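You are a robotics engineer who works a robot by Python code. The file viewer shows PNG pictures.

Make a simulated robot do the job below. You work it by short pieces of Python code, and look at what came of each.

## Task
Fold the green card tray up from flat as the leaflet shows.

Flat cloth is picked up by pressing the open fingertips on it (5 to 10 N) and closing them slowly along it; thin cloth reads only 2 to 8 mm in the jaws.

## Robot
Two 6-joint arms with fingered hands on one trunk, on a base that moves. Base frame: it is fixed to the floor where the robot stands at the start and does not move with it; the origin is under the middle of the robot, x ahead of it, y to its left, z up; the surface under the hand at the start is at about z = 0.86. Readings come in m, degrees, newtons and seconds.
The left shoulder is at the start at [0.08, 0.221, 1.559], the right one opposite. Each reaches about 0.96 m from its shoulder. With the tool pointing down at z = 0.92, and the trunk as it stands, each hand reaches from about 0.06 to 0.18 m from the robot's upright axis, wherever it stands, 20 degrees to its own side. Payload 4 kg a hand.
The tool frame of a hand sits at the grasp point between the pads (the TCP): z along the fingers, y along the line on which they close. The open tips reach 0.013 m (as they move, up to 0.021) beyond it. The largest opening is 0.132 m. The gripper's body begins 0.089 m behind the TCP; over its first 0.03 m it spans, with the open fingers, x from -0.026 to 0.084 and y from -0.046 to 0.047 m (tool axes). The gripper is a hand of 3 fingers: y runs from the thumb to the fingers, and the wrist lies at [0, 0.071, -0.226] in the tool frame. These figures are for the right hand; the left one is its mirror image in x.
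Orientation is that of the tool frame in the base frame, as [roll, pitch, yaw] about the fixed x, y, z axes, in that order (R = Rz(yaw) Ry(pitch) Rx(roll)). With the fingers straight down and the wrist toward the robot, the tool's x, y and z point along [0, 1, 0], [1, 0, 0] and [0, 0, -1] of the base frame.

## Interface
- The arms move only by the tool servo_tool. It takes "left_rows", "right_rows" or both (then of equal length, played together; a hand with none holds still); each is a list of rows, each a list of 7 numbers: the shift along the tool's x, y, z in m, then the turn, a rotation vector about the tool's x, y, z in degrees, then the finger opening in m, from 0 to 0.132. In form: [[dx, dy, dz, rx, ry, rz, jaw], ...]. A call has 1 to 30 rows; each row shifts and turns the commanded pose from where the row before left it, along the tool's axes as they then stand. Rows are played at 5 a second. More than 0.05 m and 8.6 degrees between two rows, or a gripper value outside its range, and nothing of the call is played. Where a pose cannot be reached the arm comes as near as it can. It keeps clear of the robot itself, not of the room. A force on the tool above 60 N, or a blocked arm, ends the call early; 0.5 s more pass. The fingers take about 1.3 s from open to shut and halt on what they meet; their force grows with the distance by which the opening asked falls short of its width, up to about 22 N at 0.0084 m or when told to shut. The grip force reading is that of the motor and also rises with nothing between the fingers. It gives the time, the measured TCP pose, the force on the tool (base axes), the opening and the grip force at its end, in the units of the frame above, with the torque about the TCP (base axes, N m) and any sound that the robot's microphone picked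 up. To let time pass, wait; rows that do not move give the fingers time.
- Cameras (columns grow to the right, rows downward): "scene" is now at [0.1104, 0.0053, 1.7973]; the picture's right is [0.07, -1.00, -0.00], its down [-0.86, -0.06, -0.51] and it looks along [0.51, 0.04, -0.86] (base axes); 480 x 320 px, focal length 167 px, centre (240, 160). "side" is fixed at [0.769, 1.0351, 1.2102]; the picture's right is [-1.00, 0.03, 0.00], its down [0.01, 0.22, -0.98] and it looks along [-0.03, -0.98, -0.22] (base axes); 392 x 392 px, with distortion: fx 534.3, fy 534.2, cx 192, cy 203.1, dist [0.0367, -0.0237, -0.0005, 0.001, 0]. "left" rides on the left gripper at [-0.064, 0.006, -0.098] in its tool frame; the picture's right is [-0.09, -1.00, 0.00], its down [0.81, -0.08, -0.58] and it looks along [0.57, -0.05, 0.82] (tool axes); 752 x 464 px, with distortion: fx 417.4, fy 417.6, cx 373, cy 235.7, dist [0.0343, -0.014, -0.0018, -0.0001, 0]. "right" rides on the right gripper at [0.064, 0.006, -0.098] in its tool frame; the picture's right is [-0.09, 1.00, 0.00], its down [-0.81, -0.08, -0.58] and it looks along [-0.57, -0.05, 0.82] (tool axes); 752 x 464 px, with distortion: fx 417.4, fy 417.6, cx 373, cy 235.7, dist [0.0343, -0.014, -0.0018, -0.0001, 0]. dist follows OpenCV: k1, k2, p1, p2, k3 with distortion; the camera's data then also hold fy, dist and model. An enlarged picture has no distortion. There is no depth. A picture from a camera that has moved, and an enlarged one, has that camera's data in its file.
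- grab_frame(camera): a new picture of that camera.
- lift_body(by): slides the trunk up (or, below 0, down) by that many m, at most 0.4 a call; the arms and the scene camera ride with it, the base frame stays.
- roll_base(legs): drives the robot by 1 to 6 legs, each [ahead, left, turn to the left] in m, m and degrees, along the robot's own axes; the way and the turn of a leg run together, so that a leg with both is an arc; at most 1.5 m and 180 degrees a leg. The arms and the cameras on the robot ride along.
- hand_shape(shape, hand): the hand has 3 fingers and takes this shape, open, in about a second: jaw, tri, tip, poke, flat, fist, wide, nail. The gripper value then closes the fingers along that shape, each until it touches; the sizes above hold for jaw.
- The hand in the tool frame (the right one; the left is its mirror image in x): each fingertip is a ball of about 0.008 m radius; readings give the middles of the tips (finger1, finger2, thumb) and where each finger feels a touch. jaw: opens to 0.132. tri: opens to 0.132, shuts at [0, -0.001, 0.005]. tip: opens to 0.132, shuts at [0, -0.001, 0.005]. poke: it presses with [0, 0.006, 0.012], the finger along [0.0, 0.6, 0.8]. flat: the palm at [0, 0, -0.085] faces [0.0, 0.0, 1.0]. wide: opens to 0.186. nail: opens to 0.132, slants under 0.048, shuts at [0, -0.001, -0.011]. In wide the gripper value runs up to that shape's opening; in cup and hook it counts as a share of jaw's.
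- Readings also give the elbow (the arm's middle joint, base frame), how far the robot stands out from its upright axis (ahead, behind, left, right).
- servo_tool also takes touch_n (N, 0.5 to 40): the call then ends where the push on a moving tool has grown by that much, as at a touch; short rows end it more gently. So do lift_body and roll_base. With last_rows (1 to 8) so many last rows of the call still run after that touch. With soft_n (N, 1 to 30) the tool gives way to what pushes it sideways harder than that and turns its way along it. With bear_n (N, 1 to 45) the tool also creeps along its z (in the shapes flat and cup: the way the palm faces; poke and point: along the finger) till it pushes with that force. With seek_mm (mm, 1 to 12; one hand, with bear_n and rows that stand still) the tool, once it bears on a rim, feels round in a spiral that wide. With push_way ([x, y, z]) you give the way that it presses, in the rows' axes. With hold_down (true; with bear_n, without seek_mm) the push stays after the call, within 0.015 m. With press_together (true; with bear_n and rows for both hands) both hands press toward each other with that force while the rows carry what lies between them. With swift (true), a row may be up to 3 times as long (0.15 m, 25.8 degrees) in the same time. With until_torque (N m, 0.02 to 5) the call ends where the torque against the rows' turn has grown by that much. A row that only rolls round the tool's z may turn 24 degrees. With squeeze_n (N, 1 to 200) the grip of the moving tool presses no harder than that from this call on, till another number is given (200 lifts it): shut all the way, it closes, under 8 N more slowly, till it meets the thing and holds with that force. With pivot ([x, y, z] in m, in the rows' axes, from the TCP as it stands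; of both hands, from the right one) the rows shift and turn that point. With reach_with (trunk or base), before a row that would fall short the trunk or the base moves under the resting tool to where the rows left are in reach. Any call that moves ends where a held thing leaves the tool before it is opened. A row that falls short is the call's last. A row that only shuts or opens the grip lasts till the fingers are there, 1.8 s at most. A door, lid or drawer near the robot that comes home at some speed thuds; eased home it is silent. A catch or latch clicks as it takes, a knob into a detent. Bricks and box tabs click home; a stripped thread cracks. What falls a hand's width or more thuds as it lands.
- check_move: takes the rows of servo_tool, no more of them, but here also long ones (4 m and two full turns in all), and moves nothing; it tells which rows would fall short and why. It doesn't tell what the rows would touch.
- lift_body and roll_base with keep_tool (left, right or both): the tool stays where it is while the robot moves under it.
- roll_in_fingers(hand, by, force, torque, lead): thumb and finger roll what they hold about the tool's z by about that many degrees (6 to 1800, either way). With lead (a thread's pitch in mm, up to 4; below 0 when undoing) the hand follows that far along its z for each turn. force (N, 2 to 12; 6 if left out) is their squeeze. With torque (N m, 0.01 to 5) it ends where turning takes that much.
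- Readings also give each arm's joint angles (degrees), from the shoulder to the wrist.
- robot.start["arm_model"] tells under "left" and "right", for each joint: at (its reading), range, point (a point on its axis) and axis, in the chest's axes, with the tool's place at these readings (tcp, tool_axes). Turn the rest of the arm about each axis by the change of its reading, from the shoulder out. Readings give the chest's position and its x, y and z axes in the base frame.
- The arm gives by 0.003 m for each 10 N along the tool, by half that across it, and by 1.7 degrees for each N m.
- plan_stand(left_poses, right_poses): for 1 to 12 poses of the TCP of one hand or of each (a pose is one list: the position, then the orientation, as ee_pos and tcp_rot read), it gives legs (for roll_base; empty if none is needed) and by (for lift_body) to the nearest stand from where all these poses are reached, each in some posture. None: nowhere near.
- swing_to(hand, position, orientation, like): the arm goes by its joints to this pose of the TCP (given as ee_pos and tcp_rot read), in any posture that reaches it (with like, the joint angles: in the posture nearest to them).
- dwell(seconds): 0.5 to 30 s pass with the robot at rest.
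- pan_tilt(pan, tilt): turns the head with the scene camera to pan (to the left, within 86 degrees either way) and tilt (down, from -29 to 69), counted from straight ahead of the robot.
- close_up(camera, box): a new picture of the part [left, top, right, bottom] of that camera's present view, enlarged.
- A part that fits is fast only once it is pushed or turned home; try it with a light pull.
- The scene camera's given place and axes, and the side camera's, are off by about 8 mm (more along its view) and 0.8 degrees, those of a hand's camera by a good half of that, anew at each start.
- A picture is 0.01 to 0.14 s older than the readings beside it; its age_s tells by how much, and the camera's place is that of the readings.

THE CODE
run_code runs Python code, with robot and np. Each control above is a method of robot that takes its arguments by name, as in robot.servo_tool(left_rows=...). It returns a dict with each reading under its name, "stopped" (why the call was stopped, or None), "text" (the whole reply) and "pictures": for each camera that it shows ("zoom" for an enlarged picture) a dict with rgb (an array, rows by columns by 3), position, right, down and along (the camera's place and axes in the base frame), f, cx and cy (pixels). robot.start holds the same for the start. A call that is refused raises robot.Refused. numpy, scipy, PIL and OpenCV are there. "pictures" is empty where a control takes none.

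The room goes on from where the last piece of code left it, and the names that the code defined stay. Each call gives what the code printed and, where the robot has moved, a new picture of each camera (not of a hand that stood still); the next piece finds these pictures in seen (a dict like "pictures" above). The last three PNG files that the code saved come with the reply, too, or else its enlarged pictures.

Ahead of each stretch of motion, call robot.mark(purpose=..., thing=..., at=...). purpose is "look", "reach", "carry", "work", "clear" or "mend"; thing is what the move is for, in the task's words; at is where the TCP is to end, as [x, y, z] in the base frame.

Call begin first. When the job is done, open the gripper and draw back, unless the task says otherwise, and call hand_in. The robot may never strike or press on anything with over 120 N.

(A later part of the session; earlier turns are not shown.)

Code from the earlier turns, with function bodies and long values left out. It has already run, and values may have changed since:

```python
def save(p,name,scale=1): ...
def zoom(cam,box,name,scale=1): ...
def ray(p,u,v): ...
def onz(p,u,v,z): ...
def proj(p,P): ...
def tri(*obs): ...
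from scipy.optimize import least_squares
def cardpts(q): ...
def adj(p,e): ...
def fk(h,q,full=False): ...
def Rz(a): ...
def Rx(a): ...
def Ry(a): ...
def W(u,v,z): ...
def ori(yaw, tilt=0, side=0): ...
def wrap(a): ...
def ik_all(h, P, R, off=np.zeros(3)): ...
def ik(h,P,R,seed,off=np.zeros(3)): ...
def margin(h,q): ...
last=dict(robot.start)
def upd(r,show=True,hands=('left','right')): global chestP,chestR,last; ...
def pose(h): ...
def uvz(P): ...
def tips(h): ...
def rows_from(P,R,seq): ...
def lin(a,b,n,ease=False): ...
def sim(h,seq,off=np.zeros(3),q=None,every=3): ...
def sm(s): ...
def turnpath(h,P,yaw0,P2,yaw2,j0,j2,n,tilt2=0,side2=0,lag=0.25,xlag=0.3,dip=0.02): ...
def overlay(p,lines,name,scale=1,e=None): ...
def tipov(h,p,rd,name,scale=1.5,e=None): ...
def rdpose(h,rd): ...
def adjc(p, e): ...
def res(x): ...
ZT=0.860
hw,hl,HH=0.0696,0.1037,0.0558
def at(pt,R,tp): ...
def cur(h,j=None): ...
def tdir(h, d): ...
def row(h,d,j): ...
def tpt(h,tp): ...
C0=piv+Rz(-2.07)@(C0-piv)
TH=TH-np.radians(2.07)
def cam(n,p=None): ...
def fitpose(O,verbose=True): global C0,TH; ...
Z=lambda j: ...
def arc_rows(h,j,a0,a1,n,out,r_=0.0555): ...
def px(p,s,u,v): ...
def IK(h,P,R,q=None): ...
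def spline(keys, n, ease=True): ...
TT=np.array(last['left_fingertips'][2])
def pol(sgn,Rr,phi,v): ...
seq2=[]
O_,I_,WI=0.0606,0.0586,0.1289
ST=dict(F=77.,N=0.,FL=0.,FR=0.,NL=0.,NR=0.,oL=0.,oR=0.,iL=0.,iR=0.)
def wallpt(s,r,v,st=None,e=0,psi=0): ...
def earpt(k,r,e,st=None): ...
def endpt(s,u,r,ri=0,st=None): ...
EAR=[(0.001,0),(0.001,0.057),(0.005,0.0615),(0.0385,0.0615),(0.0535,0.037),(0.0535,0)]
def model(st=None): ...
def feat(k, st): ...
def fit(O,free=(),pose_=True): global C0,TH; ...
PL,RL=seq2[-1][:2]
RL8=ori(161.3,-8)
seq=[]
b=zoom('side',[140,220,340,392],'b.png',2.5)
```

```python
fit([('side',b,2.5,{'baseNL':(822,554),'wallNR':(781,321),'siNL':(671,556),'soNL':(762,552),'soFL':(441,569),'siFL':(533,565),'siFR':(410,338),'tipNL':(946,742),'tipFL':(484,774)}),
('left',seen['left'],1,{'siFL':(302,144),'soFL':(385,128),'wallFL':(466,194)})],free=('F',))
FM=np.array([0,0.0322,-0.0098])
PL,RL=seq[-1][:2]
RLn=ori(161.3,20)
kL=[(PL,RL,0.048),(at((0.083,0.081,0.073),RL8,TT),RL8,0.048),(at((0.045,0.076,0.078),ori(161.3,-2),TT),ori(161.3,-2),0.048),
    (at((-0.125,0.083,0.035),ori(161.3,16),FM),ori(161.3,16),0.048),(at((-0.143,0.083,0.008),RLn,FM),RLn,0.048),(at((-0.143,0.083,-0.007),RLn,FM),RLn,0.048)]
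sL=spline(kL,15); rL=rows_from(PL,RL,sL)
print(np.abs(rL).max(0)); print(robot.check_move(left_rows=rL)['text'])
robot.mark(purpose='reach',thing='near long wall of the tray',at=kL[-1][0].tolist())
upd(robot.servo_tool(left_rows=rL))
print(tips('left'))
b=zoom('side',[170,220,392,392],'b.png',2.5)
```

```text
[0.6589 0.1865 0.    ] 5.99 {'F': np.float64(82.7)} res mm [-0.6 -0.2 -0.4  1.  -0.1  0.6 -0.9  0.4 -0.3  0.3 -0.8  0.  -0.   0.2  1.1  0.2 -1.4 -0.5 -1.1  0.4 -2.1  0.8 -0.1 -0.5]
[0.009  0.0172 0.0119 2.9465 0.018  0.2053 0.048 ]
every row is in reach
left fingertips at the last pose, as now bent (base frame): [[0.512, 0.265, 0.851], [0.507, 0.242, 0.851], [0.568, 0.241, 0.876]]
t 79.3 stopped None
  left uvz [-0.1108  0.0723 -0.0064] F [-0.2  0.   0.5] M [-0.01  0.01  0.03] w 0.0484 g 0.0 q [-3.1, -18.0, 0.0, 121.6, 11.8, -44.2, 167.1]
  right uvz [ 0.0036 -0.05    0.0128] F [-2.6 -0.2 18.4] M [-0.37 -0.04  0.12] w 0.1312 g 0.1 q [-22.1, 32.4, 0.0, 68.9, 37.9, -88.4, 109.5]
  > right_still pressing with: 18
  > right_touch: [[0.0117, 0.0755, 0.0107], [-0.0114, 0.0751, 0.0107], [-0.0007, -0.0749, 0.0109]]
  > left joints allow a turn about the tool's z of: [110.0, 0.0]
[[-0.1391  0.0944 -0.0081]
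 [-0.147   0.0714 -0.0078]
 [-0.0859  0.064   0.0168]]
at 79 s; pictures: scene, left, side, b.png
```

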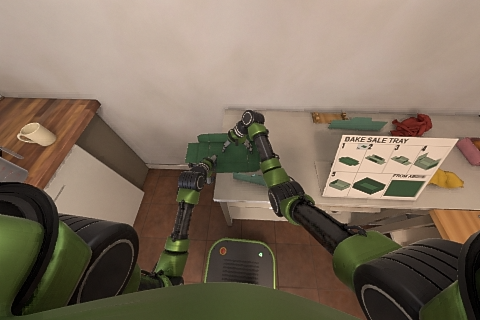

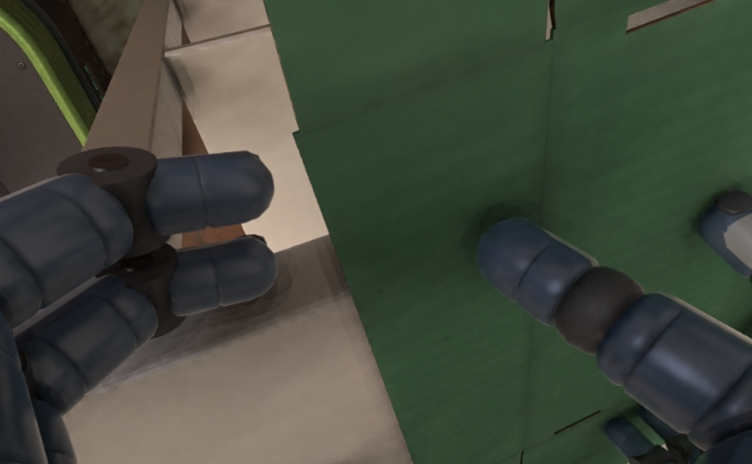

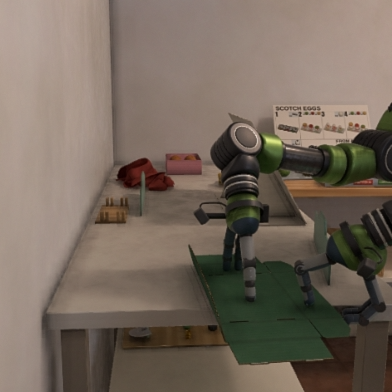

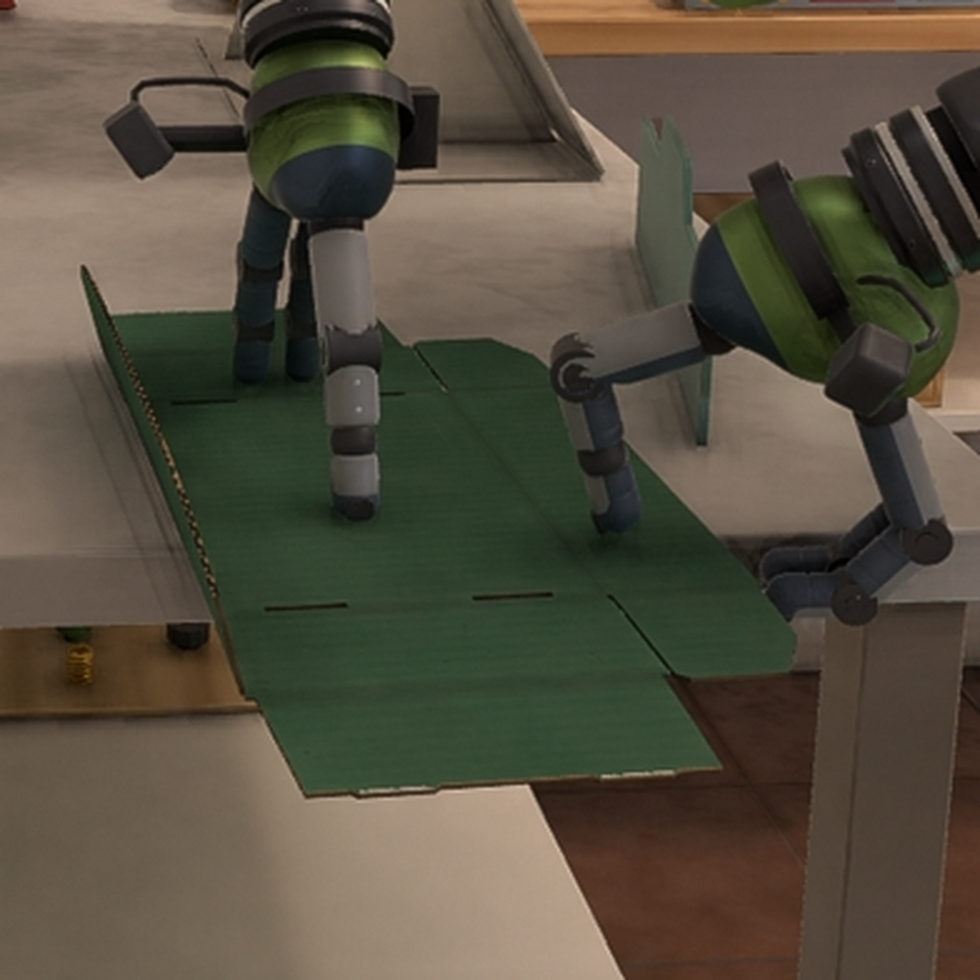

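```python
fit([('side',b,2.5,{'baseNL':(609,596),'siNL':(473,598),'soNL':(552,594),'soFL':(265,609),'siFL':(347,605),'siFR':(237,401),'soFR':(171,403),'baseNR':(447,391),'tipNL':(720,767),'tipFL':(305,795),'eaFL':(216,600),'ebFR':(83,266)}),
('left',seen['left'],1,{'wallNL':(294,133),'baseNL':(549,41),'soNL':(626,31)})],free=('F',))
overlay(cam('side',b),model(),'b.png',2.5); print(tips('left'))
```

```text
[0.6591 0.1873 0.    ] 6.01 {'F': np.float64(74.9)} res mm [-0.5 -0.3 -0.1  0.5  0.2  0.4 -0.3  0.5 -0.4  0.4 -0.1  0.  -0.2  0.3 -0.4 -0.2  1.6 -0.1 -1.7 -0.5 -0.4 -1.4 -0.2 -0.6 -0.7  0.  -1.   0.4 -1.4 -1.2]
[[-0.1393  0.0937 -0.0081]
 [-0.1472  0.0708 -0.0078]
 [-0.0861  0.0633  0.0168]]
at 79 s; pictures: b.png
```

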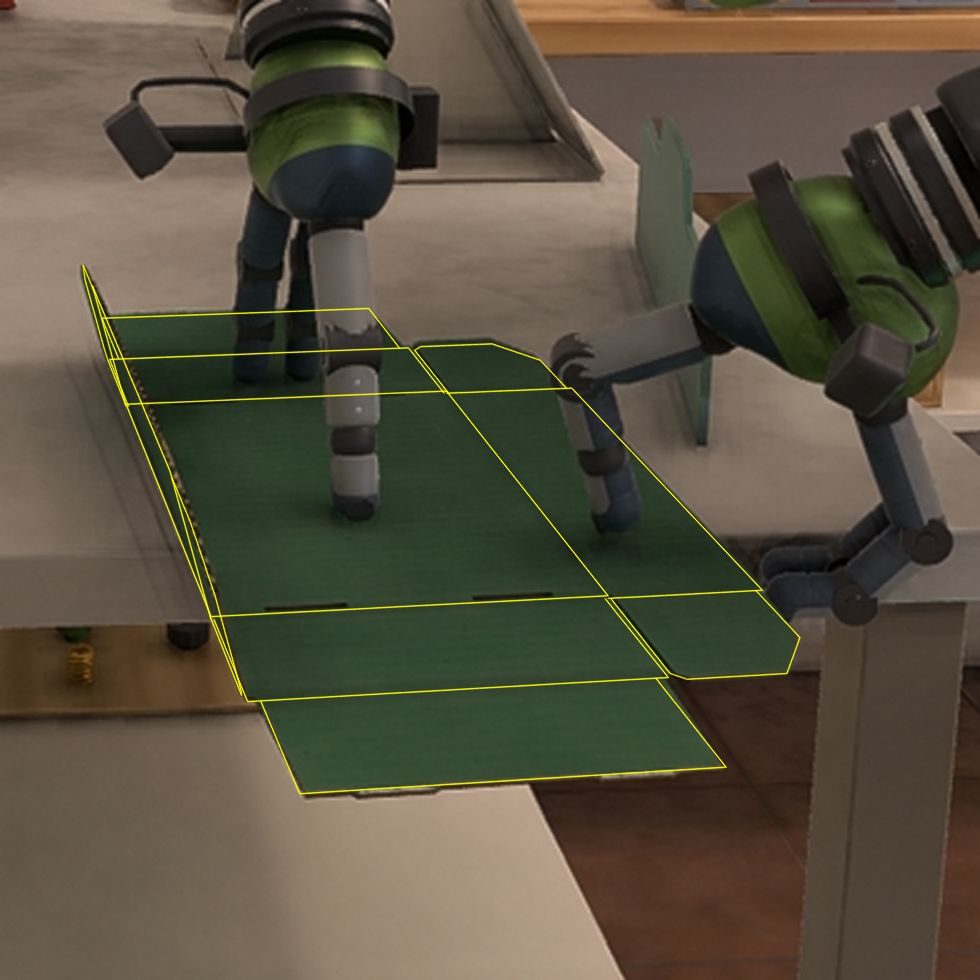

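```python
PL,RL=sL[-1][:2]
seq=[(at((-0.136,0.083,-0.009),RLn,FM),RLn,0.048),(at((-0.128,0.083,-0.0095),RLn,FM),RLn,0.048),(at((-0.121,0.083,-0.0085),RLn,FM),RLn,0.048)]
for ph in np.r_[-4,4,np.linspace(13,130,13),137,141,141,141,141,141,134,120,104,88,74]:
    k=len(seq)
    Rr=np.interp(ph,[-5,20,100,141],[0.048,0.046,0.046,0.045]); tl=np.interp(ph,[20,130],[20,4]) if k<22 else 4
    R_=ori(161.3,tl)
    seq.append((at(pol(-1,Rr,ph,0.083),R_,FM),R_,0.048))
print(len(seq)); rL=rows_from(PL,RL,seq)
print(robot.check_move(left_rows=rL)['text'])
robot.mark(purpose='work',thing='near long wall of the tray',at=seq[-1][0].tolist())
upd(robot.servo_tool(left_rows=rL))
print(tips('left'))
b=zoom('side',[170,220,350,392],'b.png',2.5)
```

```text
29
every row is in reach
left fingertips at the last pose, as now bent (base frame): [[0.572, 0.272, 0.904], [0.567, 0.249, 0.904], [0.633, 0.247, 0.911]]
t 85.8 stopped None
  left uvz [-0.0496  0.0711  0.0356] F [0.2 0.2 0.2] M [-0.01 -0.03  0.01] w 0.0476 g 0.0 q [-3.0, 2.6, 0.0, 114.6, 7.1, -73.4, 171.5]
  right uvz [ 0.0034 -0.0513  0.0128] F [-1.   1.8 18.5] M [-0.32  0.07 -0.21] w 0.1308 g 0.1 q [-22.1, 32.2, 0.0, 69.2, 37.8, -88.0, 110.0]
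  > right_still pressing with: 18
  > right_touch: [[0.0113, 0.0745, 0.011], [-0.0114, 0.0785, 0.011], [0.0006, -0.0751, 0.0104]]
  > left joints allow a turn about the tool's z of: [90.0, 0.0]
[[-0.0754  0.0926  0.0438]
 [-0.0838  0.0698  0.0448]
 [-0.0196  0.0611  0.0506]]
at 86 s; pictures: scene, left, side, b.png
```

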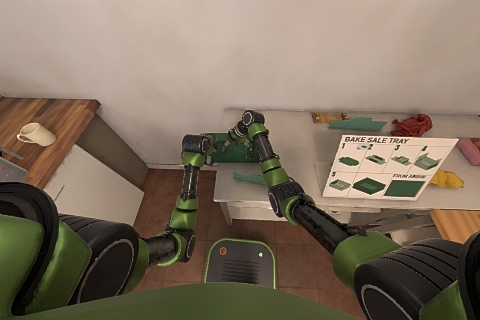

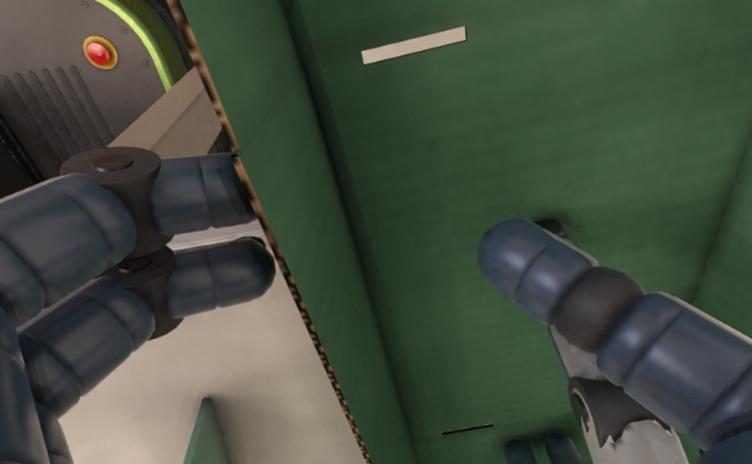

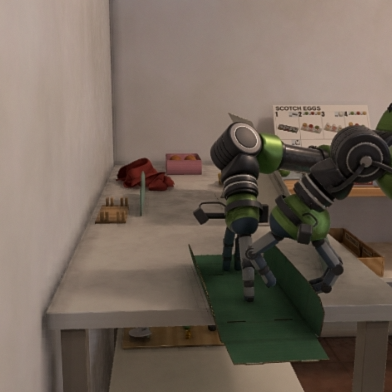

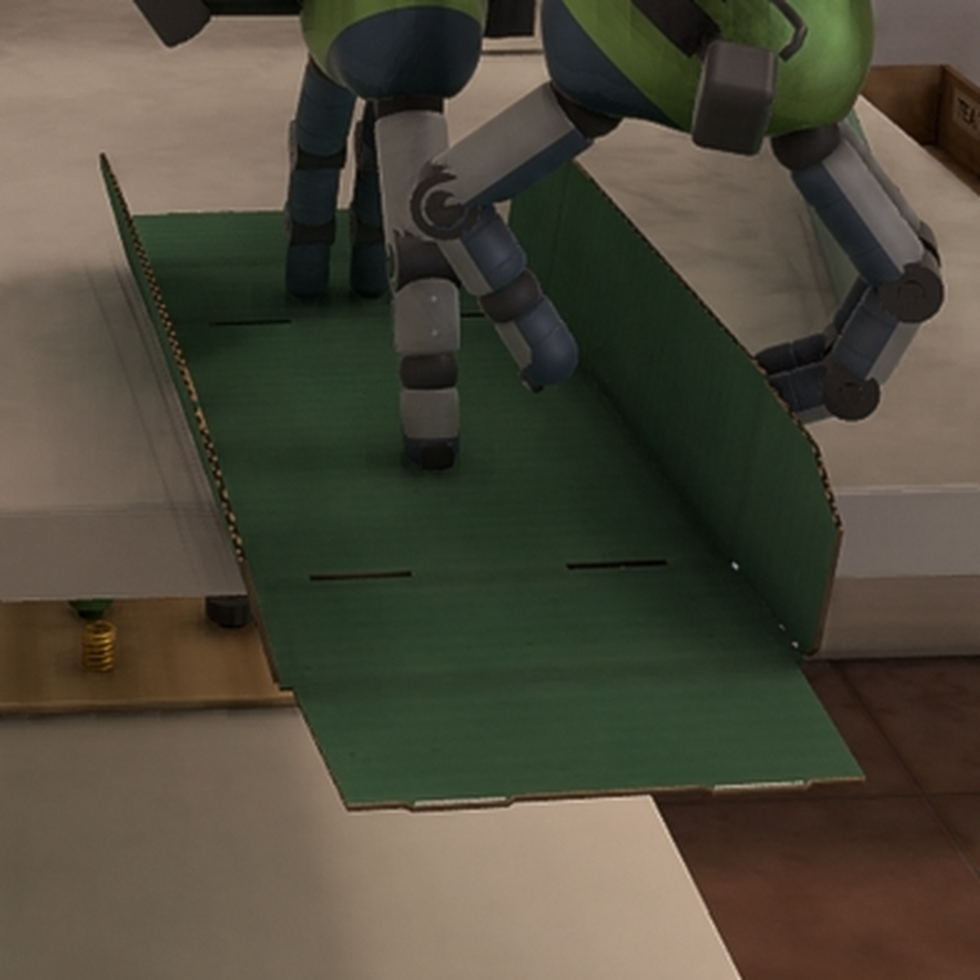

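```python
ST['N']=80
fit([('side',b,2.5,{'siNL':(567,567),'soNL':(666,563),'soFL':(310,578),'siFL':(411,574),'siFR':(291,321),'soFR':(210,324),'tipNL':(864,777),'tipFL':(348,808),'eaFL':(244,562),'ebFR':(103,154),'eaNL':(841,531),'ebNL':(818,448)}),
('left',seen['left'],1,{'wallNL':(233,155),'soNL':(362,58),'siNL':(466,34),'soNR':(442,434),'siNR':(493,425)})],free=('F','N'))
TW=np.array([0,-0.0745,0.004])    # thumb ball, open 0.13
PL,RL=seq[-1][:2]; R9=ori(90)
kL=[(PL,RL,0.048),(W(-0.055,0.078,0.066),ori(158,2),0.052),(W(-0.07,0.125,0.078),ori(132,0),0.08),(at((-0.096,0.14,0.066),ori(96),TW),ori(96),0.125),(at((-0.099,0.147,0.03),R9,TW),R9,0.13)]
sL=spline(kL,16); rL=rows_from(PL,RL,sL)
print(np.abs(rL).max(0)); print(robot.check_move(left_rows=rL)['text'])
def ear_path(k,Rh,j,tp,psi1=158,Rr=0.043,r=0.024,back=80):
    out=[]
    for ps in [-8,6,22,38,54,70,86,102,118,132,144,153,psi1,psi1,psi1,146,124,100,back]:
        p=wallpt(k[0],r,hl*(1 if k[1]=='L' else -1),ST,Rr,ps-12)
        out.append((at(p,Rh,tp),Rh,j))
    return out
for s_ in ear_path('NL',R9,0.13,TW)[::3]: print(uvz(s_[0]+s_[1]@TW))
robot.mark(purpose='reach',thing='near left ear of the tray',at=kL[-1][0].tolist())
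upd(robot.servo_tool(left_rows=rL))
print(tips('left'),last['left_fingertips'])
b=zoom('side',[170,220,350,392],'b.png',2.5)
```

```text
[0.6621 0.1878 0.    ] 5.13 {'F': np.float64(76.1), 'N': np.float64(81.9)} res mm [-0.2  0.3 -0.2  0.1 -0.5  0.5 -0.5  0.3 -1.4  0.4 -1.6  0.4  1.2 -0.2 -1.7 -0.7  0.2 -0.5 -0.4 -0.5 -1.2 -0.  -0.8 -2.2 -1.7  0.3 -0.8  0.5 -1.8  0.3 -1.3
 -2.1 -1.7 -2. ]
[0.0098 0.0204 0.0124 0.7924 0.1321 7.569  0.13  ]
left hand would fall short: row 12, 13 (row 12: joint 5 at its end (1 is at the shoulder); short by 0.011 m and 6.0 degrees; the last pose is in reach with the trunk moved by 0.05 m; with reach_with the robot looks for a place from which the rows are in reach)
left fingertips at the last pose, as now bent (base frame): [[0.553, 0.431, 0.903], [0.529, 0.43, 0.903], [0.547, 0.366, 0.904]]
[-0.0876  0.1441  0.0227]
[-0.0543  0.1423  0.0274]
[-0.0321  0.1156  0.0306]
[-0.0361  0.0822  0.03  ]
[-0.0492  0.0681  0.0282]
[-0.0424  0.0738  0.0291]
[-0.0335  0.1198  0.0304]
t 88.7 stopped None
  left uvz [-0.0993  0.2008  0.0698] F [-1.3  0.2  0.3] M [-0.02 -0.01 -0.02] w 0.1247 g 0.0 q [22.2, 9.6, 0.0, 113.2, 46.0, -115.3, 110.8]
  right uvz [ 0.0011 -0.0515  0.0131] F [ 0.2  1.  18.7] M [-0.36  0.01 -0.15] w 0.132 g 0.0 q [-22.0, 32.2, 0.0, 69.3, 37.9, -88.1, 110.0]
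  > left hand out of reach, approached as far as the arm can: row 12 (row 12: joint 5 at its end (1 is at the shoulder); short by 0.011 m and 6.0 degrees)
  > right_still pressing with: 18
  > right_touch: [[0.0107, 0.0746, 0.0114], [-0.0109, 0.0771, 0.0113], [0.0003, -0.0751, 0.0107]]
  > left joints allow a turn about the tool's z of: [0.0, -70.0]
[[-0.1051  0.2709  0.0641]
 [-0.1281  0.2642  0.063 ]
 [-0.0815  0.1319  0.0662]] [[-0.0121, 0.0694, 0.0051], [0.0119, 0.0687, 0.006], [0.0003, -0.0711, 0.0043]]
at 89 s; pictures: scene, left, side, b.png
```

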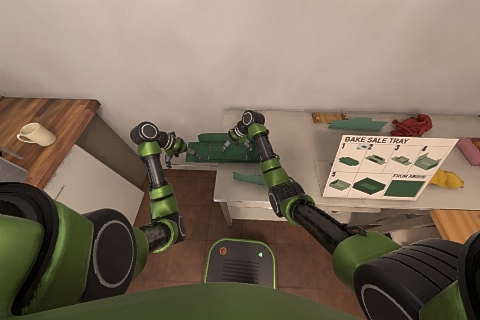

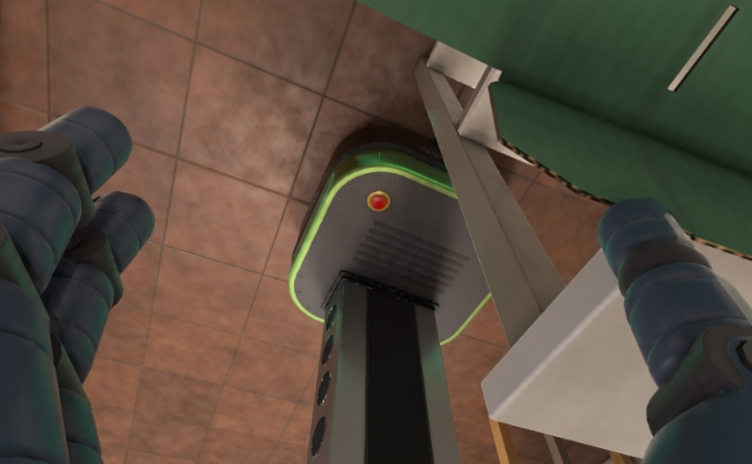

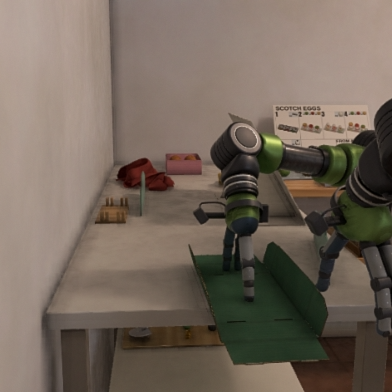

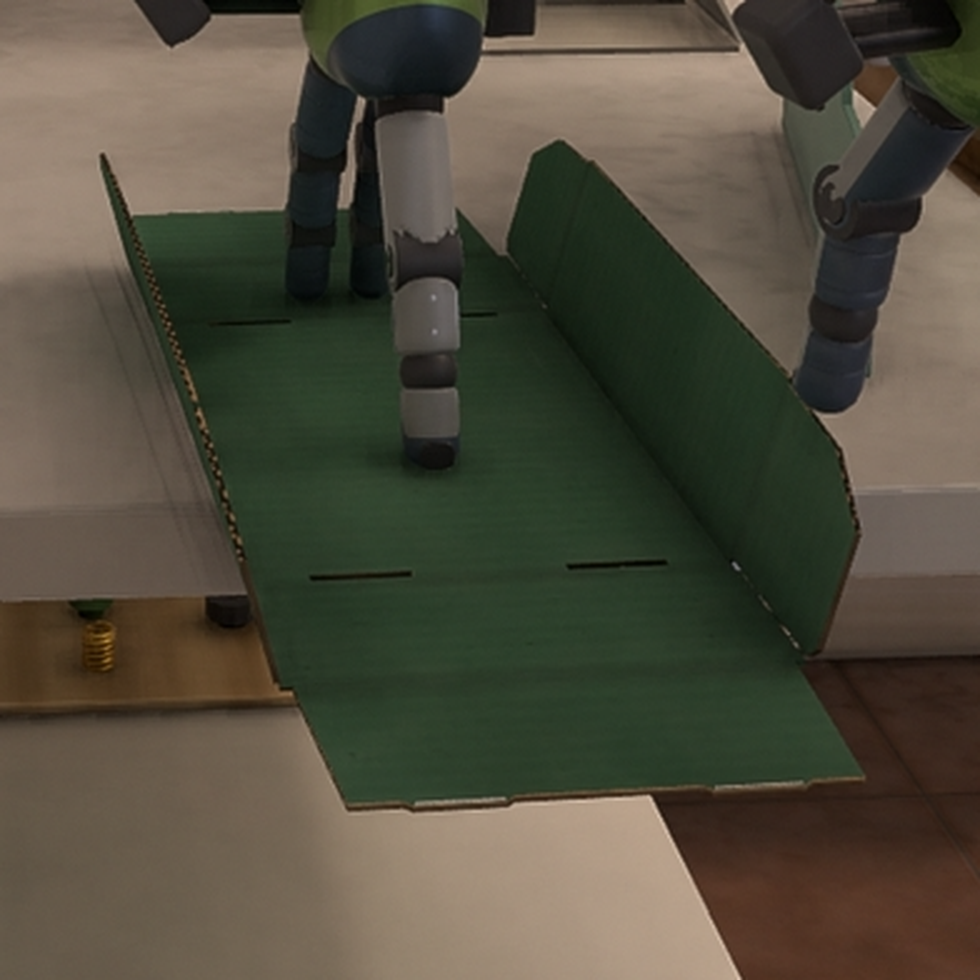

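```python
fit([('side',b,2.5,{'siNL':(567,567),'soNL':(666,563),'soFL':(310,578),'siFL':(411,574),'siFR':(291,321),'soFR':(210,324),'tipNL':(864,777),'tipFL':(348,808),'eaFL':(244,562),'ebFR':(103,154),'eaNL':(860,532),'ebNL':(842,451),'ebNR':(561,140),'wallNR':(593,160)})],free=('F','N'))
def IKo(h,P,R,dz=0):
    qq=ik(h,P,R,last[h+'_joint angles'],np.array([0,0,dz]))
    return None if qq is None else (int(qq[3]),int(qq[5]),int(qq[6]),round(margin(h,qq)))
for dz in (0,0.05,0.09):
    print('dz',dz)
    for yaw in (90,105,115): print(' Lear',yaw,[IKo('left',at(p,ori(yaw),TW),ori(yaw),dz) for p in [(-0.099,0.147,0.025),(0.1,0.147,0.025),(0.07,0.16,0.07)]])
    for yaw in (-90,-105,-115): print(' Rear',yaw,[IKo('right',at(p,ori(yaw),TW),ori(yaw),dz) for p in [(-0.099,-0.147,0.025),(0.1,-0.147,0.025),(-0.07,-0.16,0.07)]])
    for h,sv,yaw in (('left',1,90),('right',-1,-90)):
        print(' end',h,[IKo(h,W(0,sv*v,z),ori(yaw,tl),dz) for v,z,tl in [(0.21,0.0,10),(0.21,0.02,0),(0.14,0.08,15),(0.09,0.09,25),(0.08,0.07,0),(0.1,0.02,0),(0.04,0.015,0)]])
```

```text
[0.6614 0.1878 0.    ] 5.1 {'F': np.float64(75.3), 'N': np.float64(75.1)} res mm [ 0.4  0.3  0.5  0.1  0.2  0.5  0.2  0.3 -0.6  0.4 -0.8  0.4  1.8 -0.2 -1.2 -0.8  0.3 -0.4 -0.4 -0.4 -1.2  0.4 -0.6 -2.1  1.2 -0.1  0.3  1.4]
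dz 0
 Lear 90 [(103, -120, 93, -5), (51, -102, 83, 13), (67, -111, 89, 3)]
 Lear 105 [(110, -112, 104, 2), (65, -97, 98, 17), (78, -106, 103, 9)]
 Lear 115 [(114, -107, 111, 8), (73, -93, 108, 21), (85, -101, 113, 13)]
 Rear -90 [(99, -108, 105, 7), (38, -89, 89, 25), (98, -112, 107, 2)]
 Rear -105 [(107, -100, 117, 15), (56, -86, 106, 29), (105, -105, 120, 9)]
 Rear -115 [(111, -94, 126, 20), (65, -82, 117, 32), (110, -100, 128, 14)]
 end left [(74, -110, 86, 5), (81, -111, 90, 3), (86, -112, 102, 3), (85, -107, 104, 7), (91, -109, 107, 6), (85, -105, 100, 10), (84, -100, 104, 15)]
 end right [(70, -98, 94, 17), (75, -100, 99, 14), (79, -99, 107, 16), (77, -93, 107, 21), (76, -96, 113, 18), (72, -92, 107, 22), (66, -87, 110, 28)]
dz 0.05
 Lear 90 [(96, -114, 86, 0), (40, -94, 77, 20), (60, -106, 84, 9)]
 Lear 105 [(103, -106, 98, 8), (57, -91, 93, 24), (72, -100, 98, 14)]
 Lear 115 [(108, -100, 106, 14), (66, -87, 103, 28), (79, -96, 108, 19)]
 Rear -90 [(93, -102, 99, 13), (14, -77, 78, 13), (93, -107, 102, 8)]
 Rear -105 [(100, -94, 112, 21), (47, -79, 100, 36), (100, -99, 115, 15)]
 Rear -115 [(105, -88, 121, 27), (57, -76, 112, 39), (105, -94, 123, 21)]
 end left [(66, -105, 79, 10), (75, -105, 85, 9), (80, -108, 95, 6), (79, -104, 97, 10), (85, -103, 102, 11), (79, -99, 95, 16), (77, -94, 99, 21)]
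 end right [(61, -92, 88, 22), (68, -94, 94, 20), (73, -95, 101, 20), (71, -90, 100, 25), (70, -91, 108, 24), (64, -86, 102, 29), (58, -80, 105, 35)]
dz 0.09
 Lear 90 [(91, -109, 82, 5), (23, -85, 70, 22), (53, -101, 80, 14)]
 Lear 105 [(98, -101, 93, 13), (48, -85, 88, 30), (67, -95, 94, 19)]
 Lear 115 [(102, -95, 101, 19), (58, -81, 99, 33), (74, -91, 104, 24)]
 Rear -90 [(87, -97, 95, 18), None, (88, -102, 98, 12)]
 Rear -105 [(95, -88, 108, 26), (35, -72, 94, 34), (95, -94, 111, 20)]
 Rear -115 [(99, -82, 117, 32), (48, -70, 107, 45), (100, -89, 120, 26)]
 end left [(57, -100, 74, 15), (68, -100, 80, 14), (75, -105, 89, 10), (73, -102, 91, 13), (80, -99, 97, 16), (72, -94, 90, 21), (71, -89, 95, 26)]
 end right [(52, -87, 82, 27), (61, -89, 90, 26), (67, -91, 95, 24), (64, -87, 94, 27), (64, -86, 104, 29), (56, -80, 97, 34), (49, -74, 100, 40)]
at 89 s; pictures: none, as the robot has not moved
```

```python
def go(left=None,right=None,start={},check=True,**kw):
    args={}
    for h,sq in (('left',left),('right',right)):
        if sq is not None: args[h+'_rows']=rows_from(*start.get(h,pose(h))[:2],sq)
    if check:
        t=robot.check_move(**args)['text']
        if 'every row is in reach' not in t: print(t); raise RuntimeError('not in reach')
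    return upd(robot.servo_tool(**args,**kw))
def ear_path(k,Rh,j,tp,psi1=130,Rr=0.043,r=0.024,back=(112,92,72)):
    out=[]
    for ps in list(np.linspace(0,psi1-7,8))+[psi1,psi1,psi1]+list(back):
        p=wallpt(k[0],r,hl*(1 if k[1]=='L' else -1),ST,Rr,ps-12)
        out.append((at(p,Rh,tp),Rh,j))
    return out
RE=ori(112)
PL,RL=pose('left')
kL=[(PL,RL,0.125),(at((-0.097,0.142,0.058),ori(109),TW),ori(109),0.13),(at((-0.096,0.146,0.028),RE,TW),RE,0.13)]
seq=spline(kL,5,False)+ear_path('NL',RE,0.13,TW)
robot.mark(purpose='work',thing='near left ear of the tray',at=seq[-1][0].tolist())
go(left=seq); cmdL=seq[-1]
print(tips('left'))
b=zoom('side',[170,220,350,392],'b.png',2.5)
```

```text
t 93.1 stopped None
  left uvz [-0.07    0.1944  0.0375] F [-0.4 -0.8  0.6] M [-0.03  0.   -0.01] w 0.1298 g 0.0 q [19.9, 10.3, 0.0, 106.4, 41.6, -105.7, 112.9]
  right uvz [ 0.0019 -0.0513  0.0129] F [-0.6 -0.2 19.1] M [-0.35  0.03 -0.08] w 0.1316 g 0.1 q [-22.1, 32.3, 0.0, 69.2, 37.7, -88.1, 110.0]
  > right_still pressing with: 18
  > right_touch: [[0.0108, 0.0736, 0.0111], [-0.0119, 0.0765, 0.0106], [-0.0003, -0.0752, 0.0103]]
  > left joints allow a turn about the tool's z of: [10.0, -60.0]
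[[-0.086   0.2654  0.0323]
 [-0.109   0.2578  0.0327]
 [-0.042   0.1255  0.0331]]
at 93 s; pictures: scene, left, side, b.png
```

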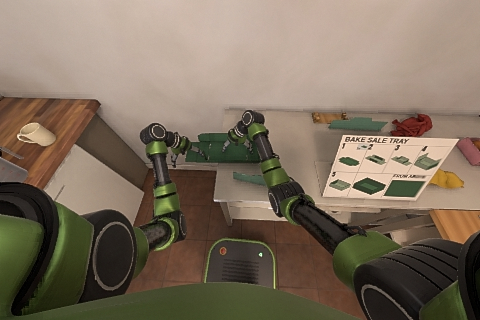

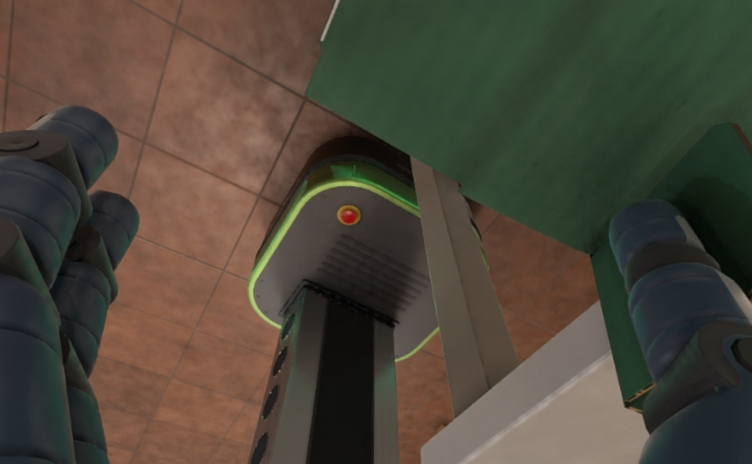

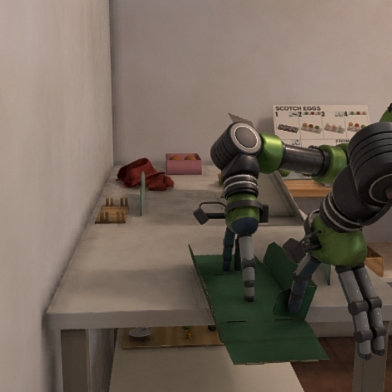

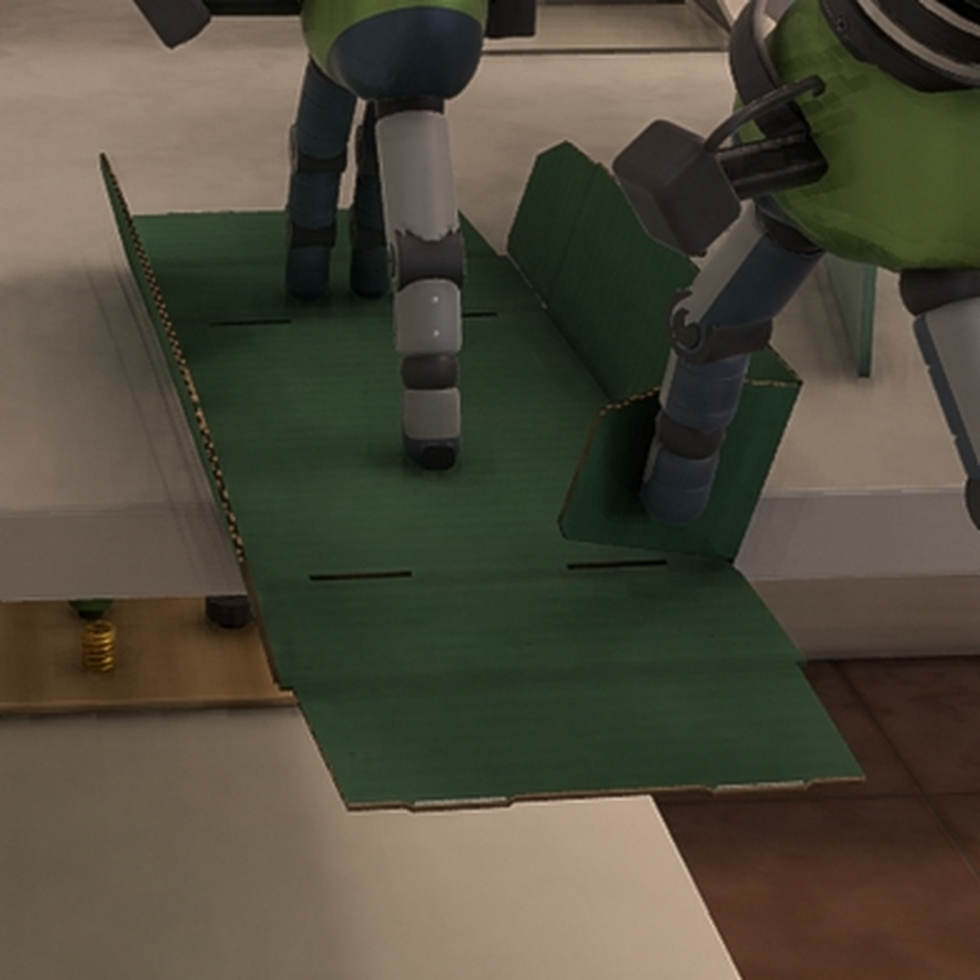

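```python
ST['NL']=72
fit([('side',b,2.5,{'wallNL':(803,381),'eaNL':(600,410),'ecNL':(559,522),'ebNR':(567,141)}),('left',seen['left'],1,{'wallNL':(624,405)})],free=('N','NL'),pose_=False)
overlay(cam('side',b),model(),'b.png',2.5); overlay(cam('left'),model(),'l.png',1.3)
```

```text
[0.6614 0.1878 0.    ] 5.12 {'N': np.float64(73.4), 'NL': np.float64(76.0)} res mm [-0.5  1.2 -0.9  0.6 -0.4  0.8  0.5 -0.1 -2.3 -0.1]
at 93 s; pictures: b.png, l.png
```

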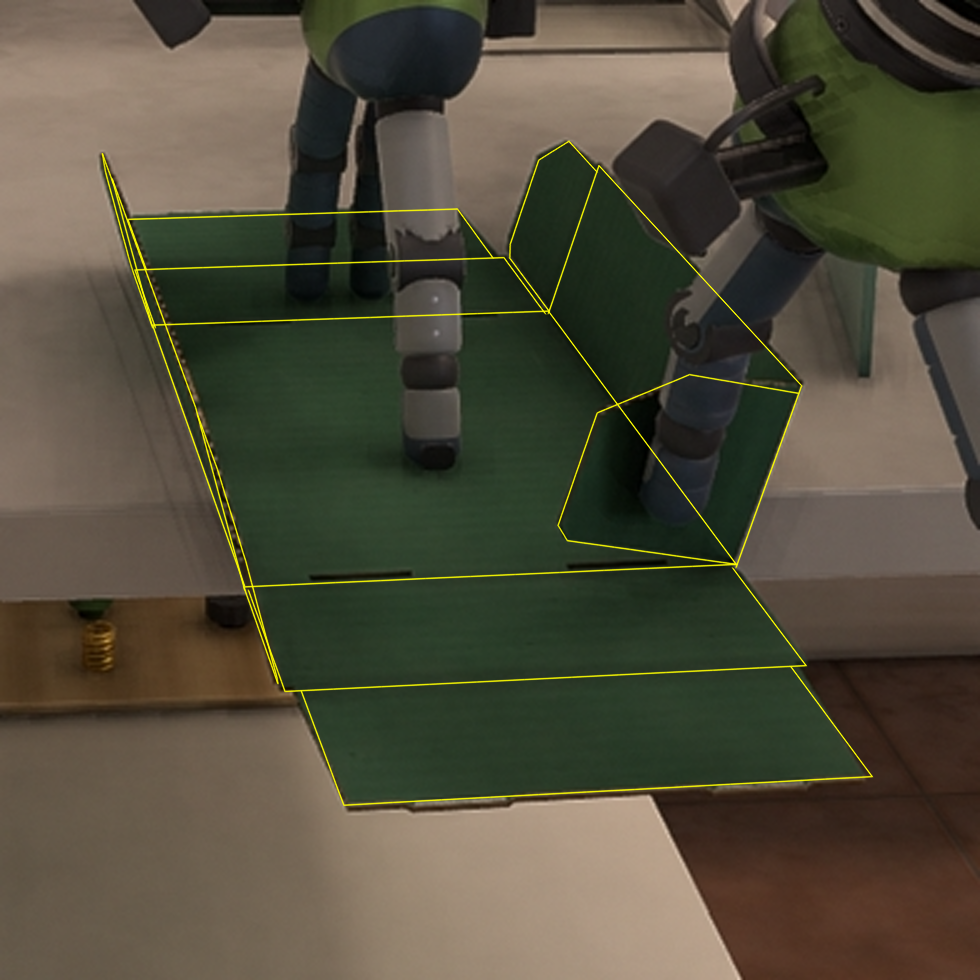

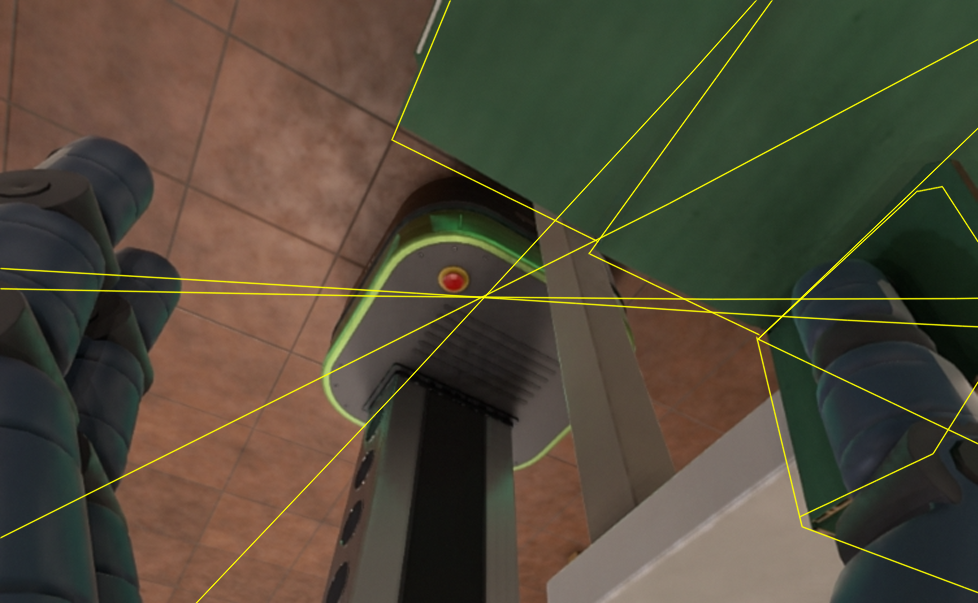

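```python
ST['N']=74.5; ST['NL']=75
kL=[cmdL,(at((0.0,0.155,0.032),RE,TW),RE,0.13),(at((0.07,0.184,0.03),RE,TW),RE,0.13),(at((0.096,0.172,0.028),RE,TW),RE,0.13),(at((0.094,0.148,0.025),RE,TW),RE,0.13)]
seq=spline(kL,9,False)+ear_path('FL',RE,0.13,TW,psi1=125,back=(108,88,68))
robot.mark(purpose='work',thing='far left ear of the tray',at=seq[-1][0].tolist())
go(left=seq,start={'left':cmdL}); cmdL=seq[-1]
print(tips('left'))
b=zoom('side',[170,220,350,392],'b.png',2.5)
```

```text
t 98.4 stopped None
  left uvz [0.0136 0.1991 0.0368] F [-1.1  0.3 -0.4] M [ 0.01 -0.04 -0.01] w 0.1311 g 0.0 q [18.1, 22.2, 0.0, 89.4, 40.4, -100.7, 110.7]
  right uvz [ 0.0018 -0.0514  0.0127] F [-1.   0.8 16.6] M [-0.38  0.03 -0.09] w 0.1306 g 0.2 q [-22.1, 32.1, 0.0, 69.4, 37.8, -88.1, 109.9]
  > right_still pressing with: 18
  > right_touch: [[0.0108, 0.0752, 0.0106], [-0.012, 0.078, 0.0108], [0.0, -0.075, 0.0118]]
  > left joints allow a turn about the tool's z of: [20.0, -60.0]
[[-0.0024  0.2701  0.0316]
 [-0.0254  0.2625  0.032 ]
 [ 0.0416  0.1302  0.0324]]
at 98 s; pictures: scene, left, side, b.png
```

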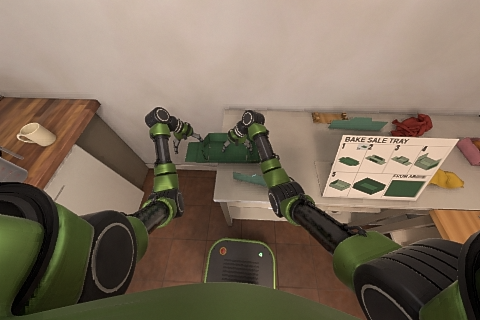

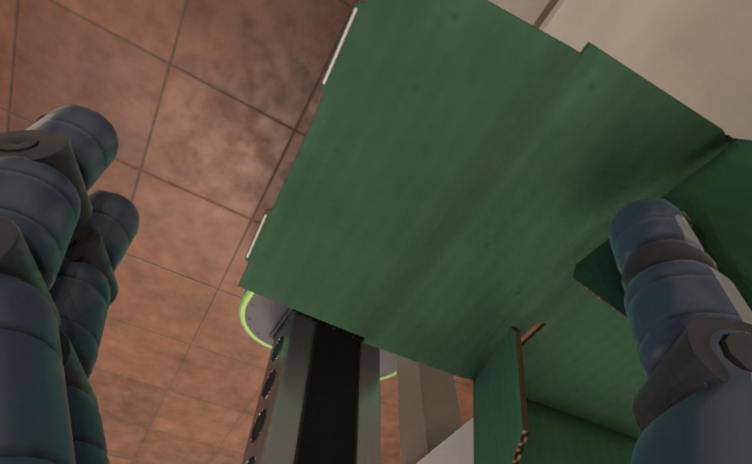

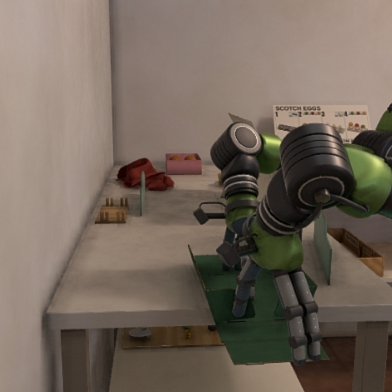

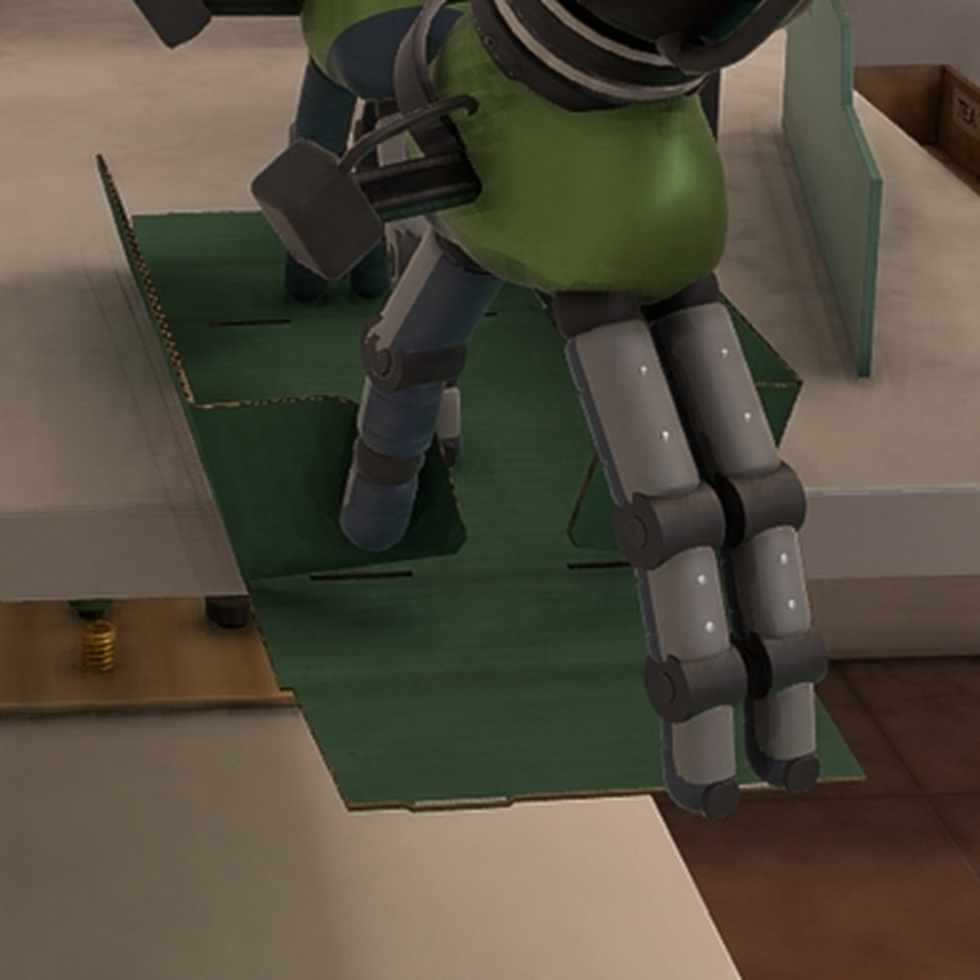

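```python
ST['FL']=70
fit([('side',b,2.5,{'wallNL':(802,381),'ecNL':(568,531),'wallFL':(191,402),'ecFL':(466,537),'ebFR':(99,155)}),('left',seen['left'],1,{'ecNL':(518,332),'eaNL':(526,432),'ecFL':(574,272)})],free=('N','NL','F','FL'),pose_=False)
for k,uv in dict(ocF=(587,43),crF=(580,53),baseF=(727,137),tipN=(239,286),crN=(364,338),ocN=(361,342),baseN=(474,378)).items(): print(k,uvz(onz(cam('left'),*uv,ZT+0.002)))
d=zoom('left',[300,0,752,400],'d.png',1.5)
```

```text
[0.6614 0.1878 0.    ] 5.13 {'N': np.float64(72.9), 'NL': np.float64(70.4), 'F': np.float64(74.4), 'FL': np.float64(70.3)} res mm [ 0.2  1.3  0.5  0.7  0.3  1.6 -2.3  1.8  0.2 -0.5  0.1  1.   0.5 -0.7  0.6  1.3]
ocF [0.072  0.1636 0.002 ]
crF [0.0692 0.1635 0.002 ]
baseF [0.0714 0.1047 0.002 ]
tipN [-0.0611  0.2231  0.002 ]
crN [-0.0654  0.164   0.002 ]
ocN [-0.0684  0.1641  0.002 ]
baseN [-0.066   0.1036  0.002 ]
at 98 s; pictures: d.png
```

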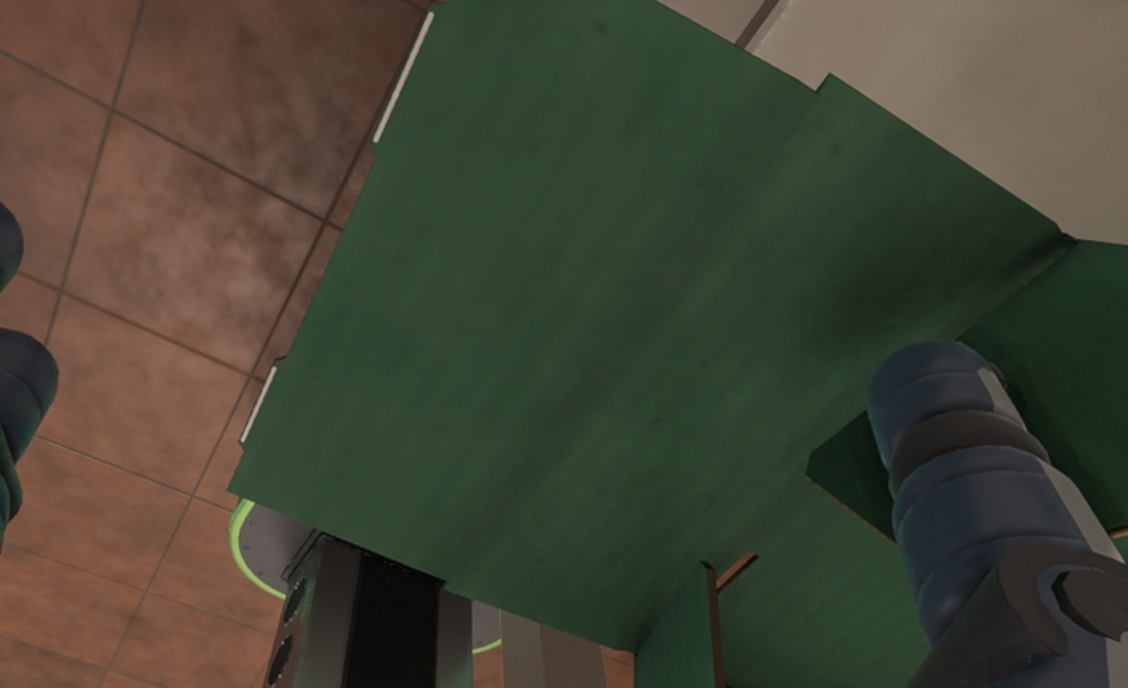

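```python
RER=ori(-105); TWR=np.array([0,-0.0755,0.0035])
PR,RR=pose('right'); cR=(PR+[0,0,-0.0054],RR,0.132)
kR=[cR,(W(0.002,-0.06,0.04),ori(-91),0.132),(at((0.045,-0.07,0.068),ori(-98),TWR),ori(-98),0.132),(at((0.088,-0.135,0.07),RER,TWR),RER,0.132),(at((0.1,-0.146,0.05),RER,TWR),RER,0.132),(at((0.097,-0.146,0.028),RER,TWR),RER,0.132)]
JH=0.066
kL=[cmdL,(W(0.012,0.195,0.075),ori(110),0.13),(W(0.004,0.12,0.085),ori(98),0.095),(W(0,0.055,0.07),ori(90),JH),(W(0,0.048,0.04),ori(90),JH),(W(0,0.048,0.017),ori(90),JH)]
sR=spline(kR,15); sL=spline(kL,15)
for a_,b_ in zip(sL,sR): print(uvz(a_[0]),round(a_[2],3),uvz(b_[0]))
robot.mark(purpose='reach',thing='far right ear of the tray',at=sR[-1][0].tolist())
go(left=sL,right=sR,start={'left':cmdL,'right':cR}); cmdL=sL[-1]; cmdR=sR[-1]
print(tips('left'),tips('right'),last['left_fingertips'])
```

```text
[0.013  0.1967 0.0494] 0.13 [ 0.0018 -0.053   0.0186]
[0.0126 0.1962 0.0636] 0.13 [ 0.0019 -0.0563  0.0319]
[0.0121 0.1952 0.0743] 0.13 [ 0.0022 -0.0617  0.0422]
[0.0112 0.1895 0.0783] 0.128 [ 0.0048 -0.0721  0.0507]
[0.0093 0.1734 0.0815] 0.12 [ 0.0105 -0.0883  0.0587]
[0.0069 0.1504 0.0838] 0.109 [ 0.0187 -0.1086  0.0653]
[0.0046 0.1267 0.0849] 0.098 [ 0.0279 -0.13    0.0699]
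[0.0029 0.1059 0.0843] 0.088 [ 0.0367 -0.1496  0.0718]
[0.0014 0.0833 0.081 ] 0.077 [ 0.046  -0.1696  0.0726]
[0.0004 0.0644 0.0757] 0.069 [ 0.0557 -0.1886  0.0732]
[-0.      0.0543  0.0691] 0.066 [ 0.065  -0.2036  0.0735]
[-0.      0.0495  0.0541] 0.066 [ 0.0743 -0.2136  0.0688]
[0.     0.048  0.0384] 0.066 [ 0.0805 -0.2189  0.0539]
[0.     0.048  0.0264] 0.066 [ 0.0799 -0.2191  0.0419]
[0.    0.048 0.017] 0.066 [ 0.0775 -0.2189  0.0315]
t 102.8 stopped None
  left uvz [0.0003 0.0481 0.0163] F [-0.2  0.2  0.8] M [ 0.   -0.01 -0.01] w 0.066 g 0.0 q [1.3, 21.3, 0.0, 87.7, 40.5, -101.8, 105.2]
  right uvz [ 0.0777 -0.2198  0.0251] F [ 0.  -0.1 -0.5] M [0.01 0.   0.04] w 0.1312 g 0.2 q [-5.1, 39.0, 0.0, 59.7, 39.1, -88.0, 107.0]
  > left joints allow a turn about the tool's z of: [20.0, -70.0]
  > right joints allow a turn about the tool's z of: [60.0, -50.0]
[[ 0.0126  0.0889  0.016 ]
 [-0.0122  0.0893  0.0162]
 [ 0.0006  0.0066  0.0156]] [[ 0.0704 -0.2939  0.0197]
 [ 0.0481 -0.2886  0.02  ]
 [ 0.0965 -0.1464  0.0224]] [[-0.0124, 0.0407, 0.0006], [0.0124, 0.0413, 0.0004], [-0.0001, -0.0415, 0.0004]]
at 103 s; pictures: scene, right, left, side
```

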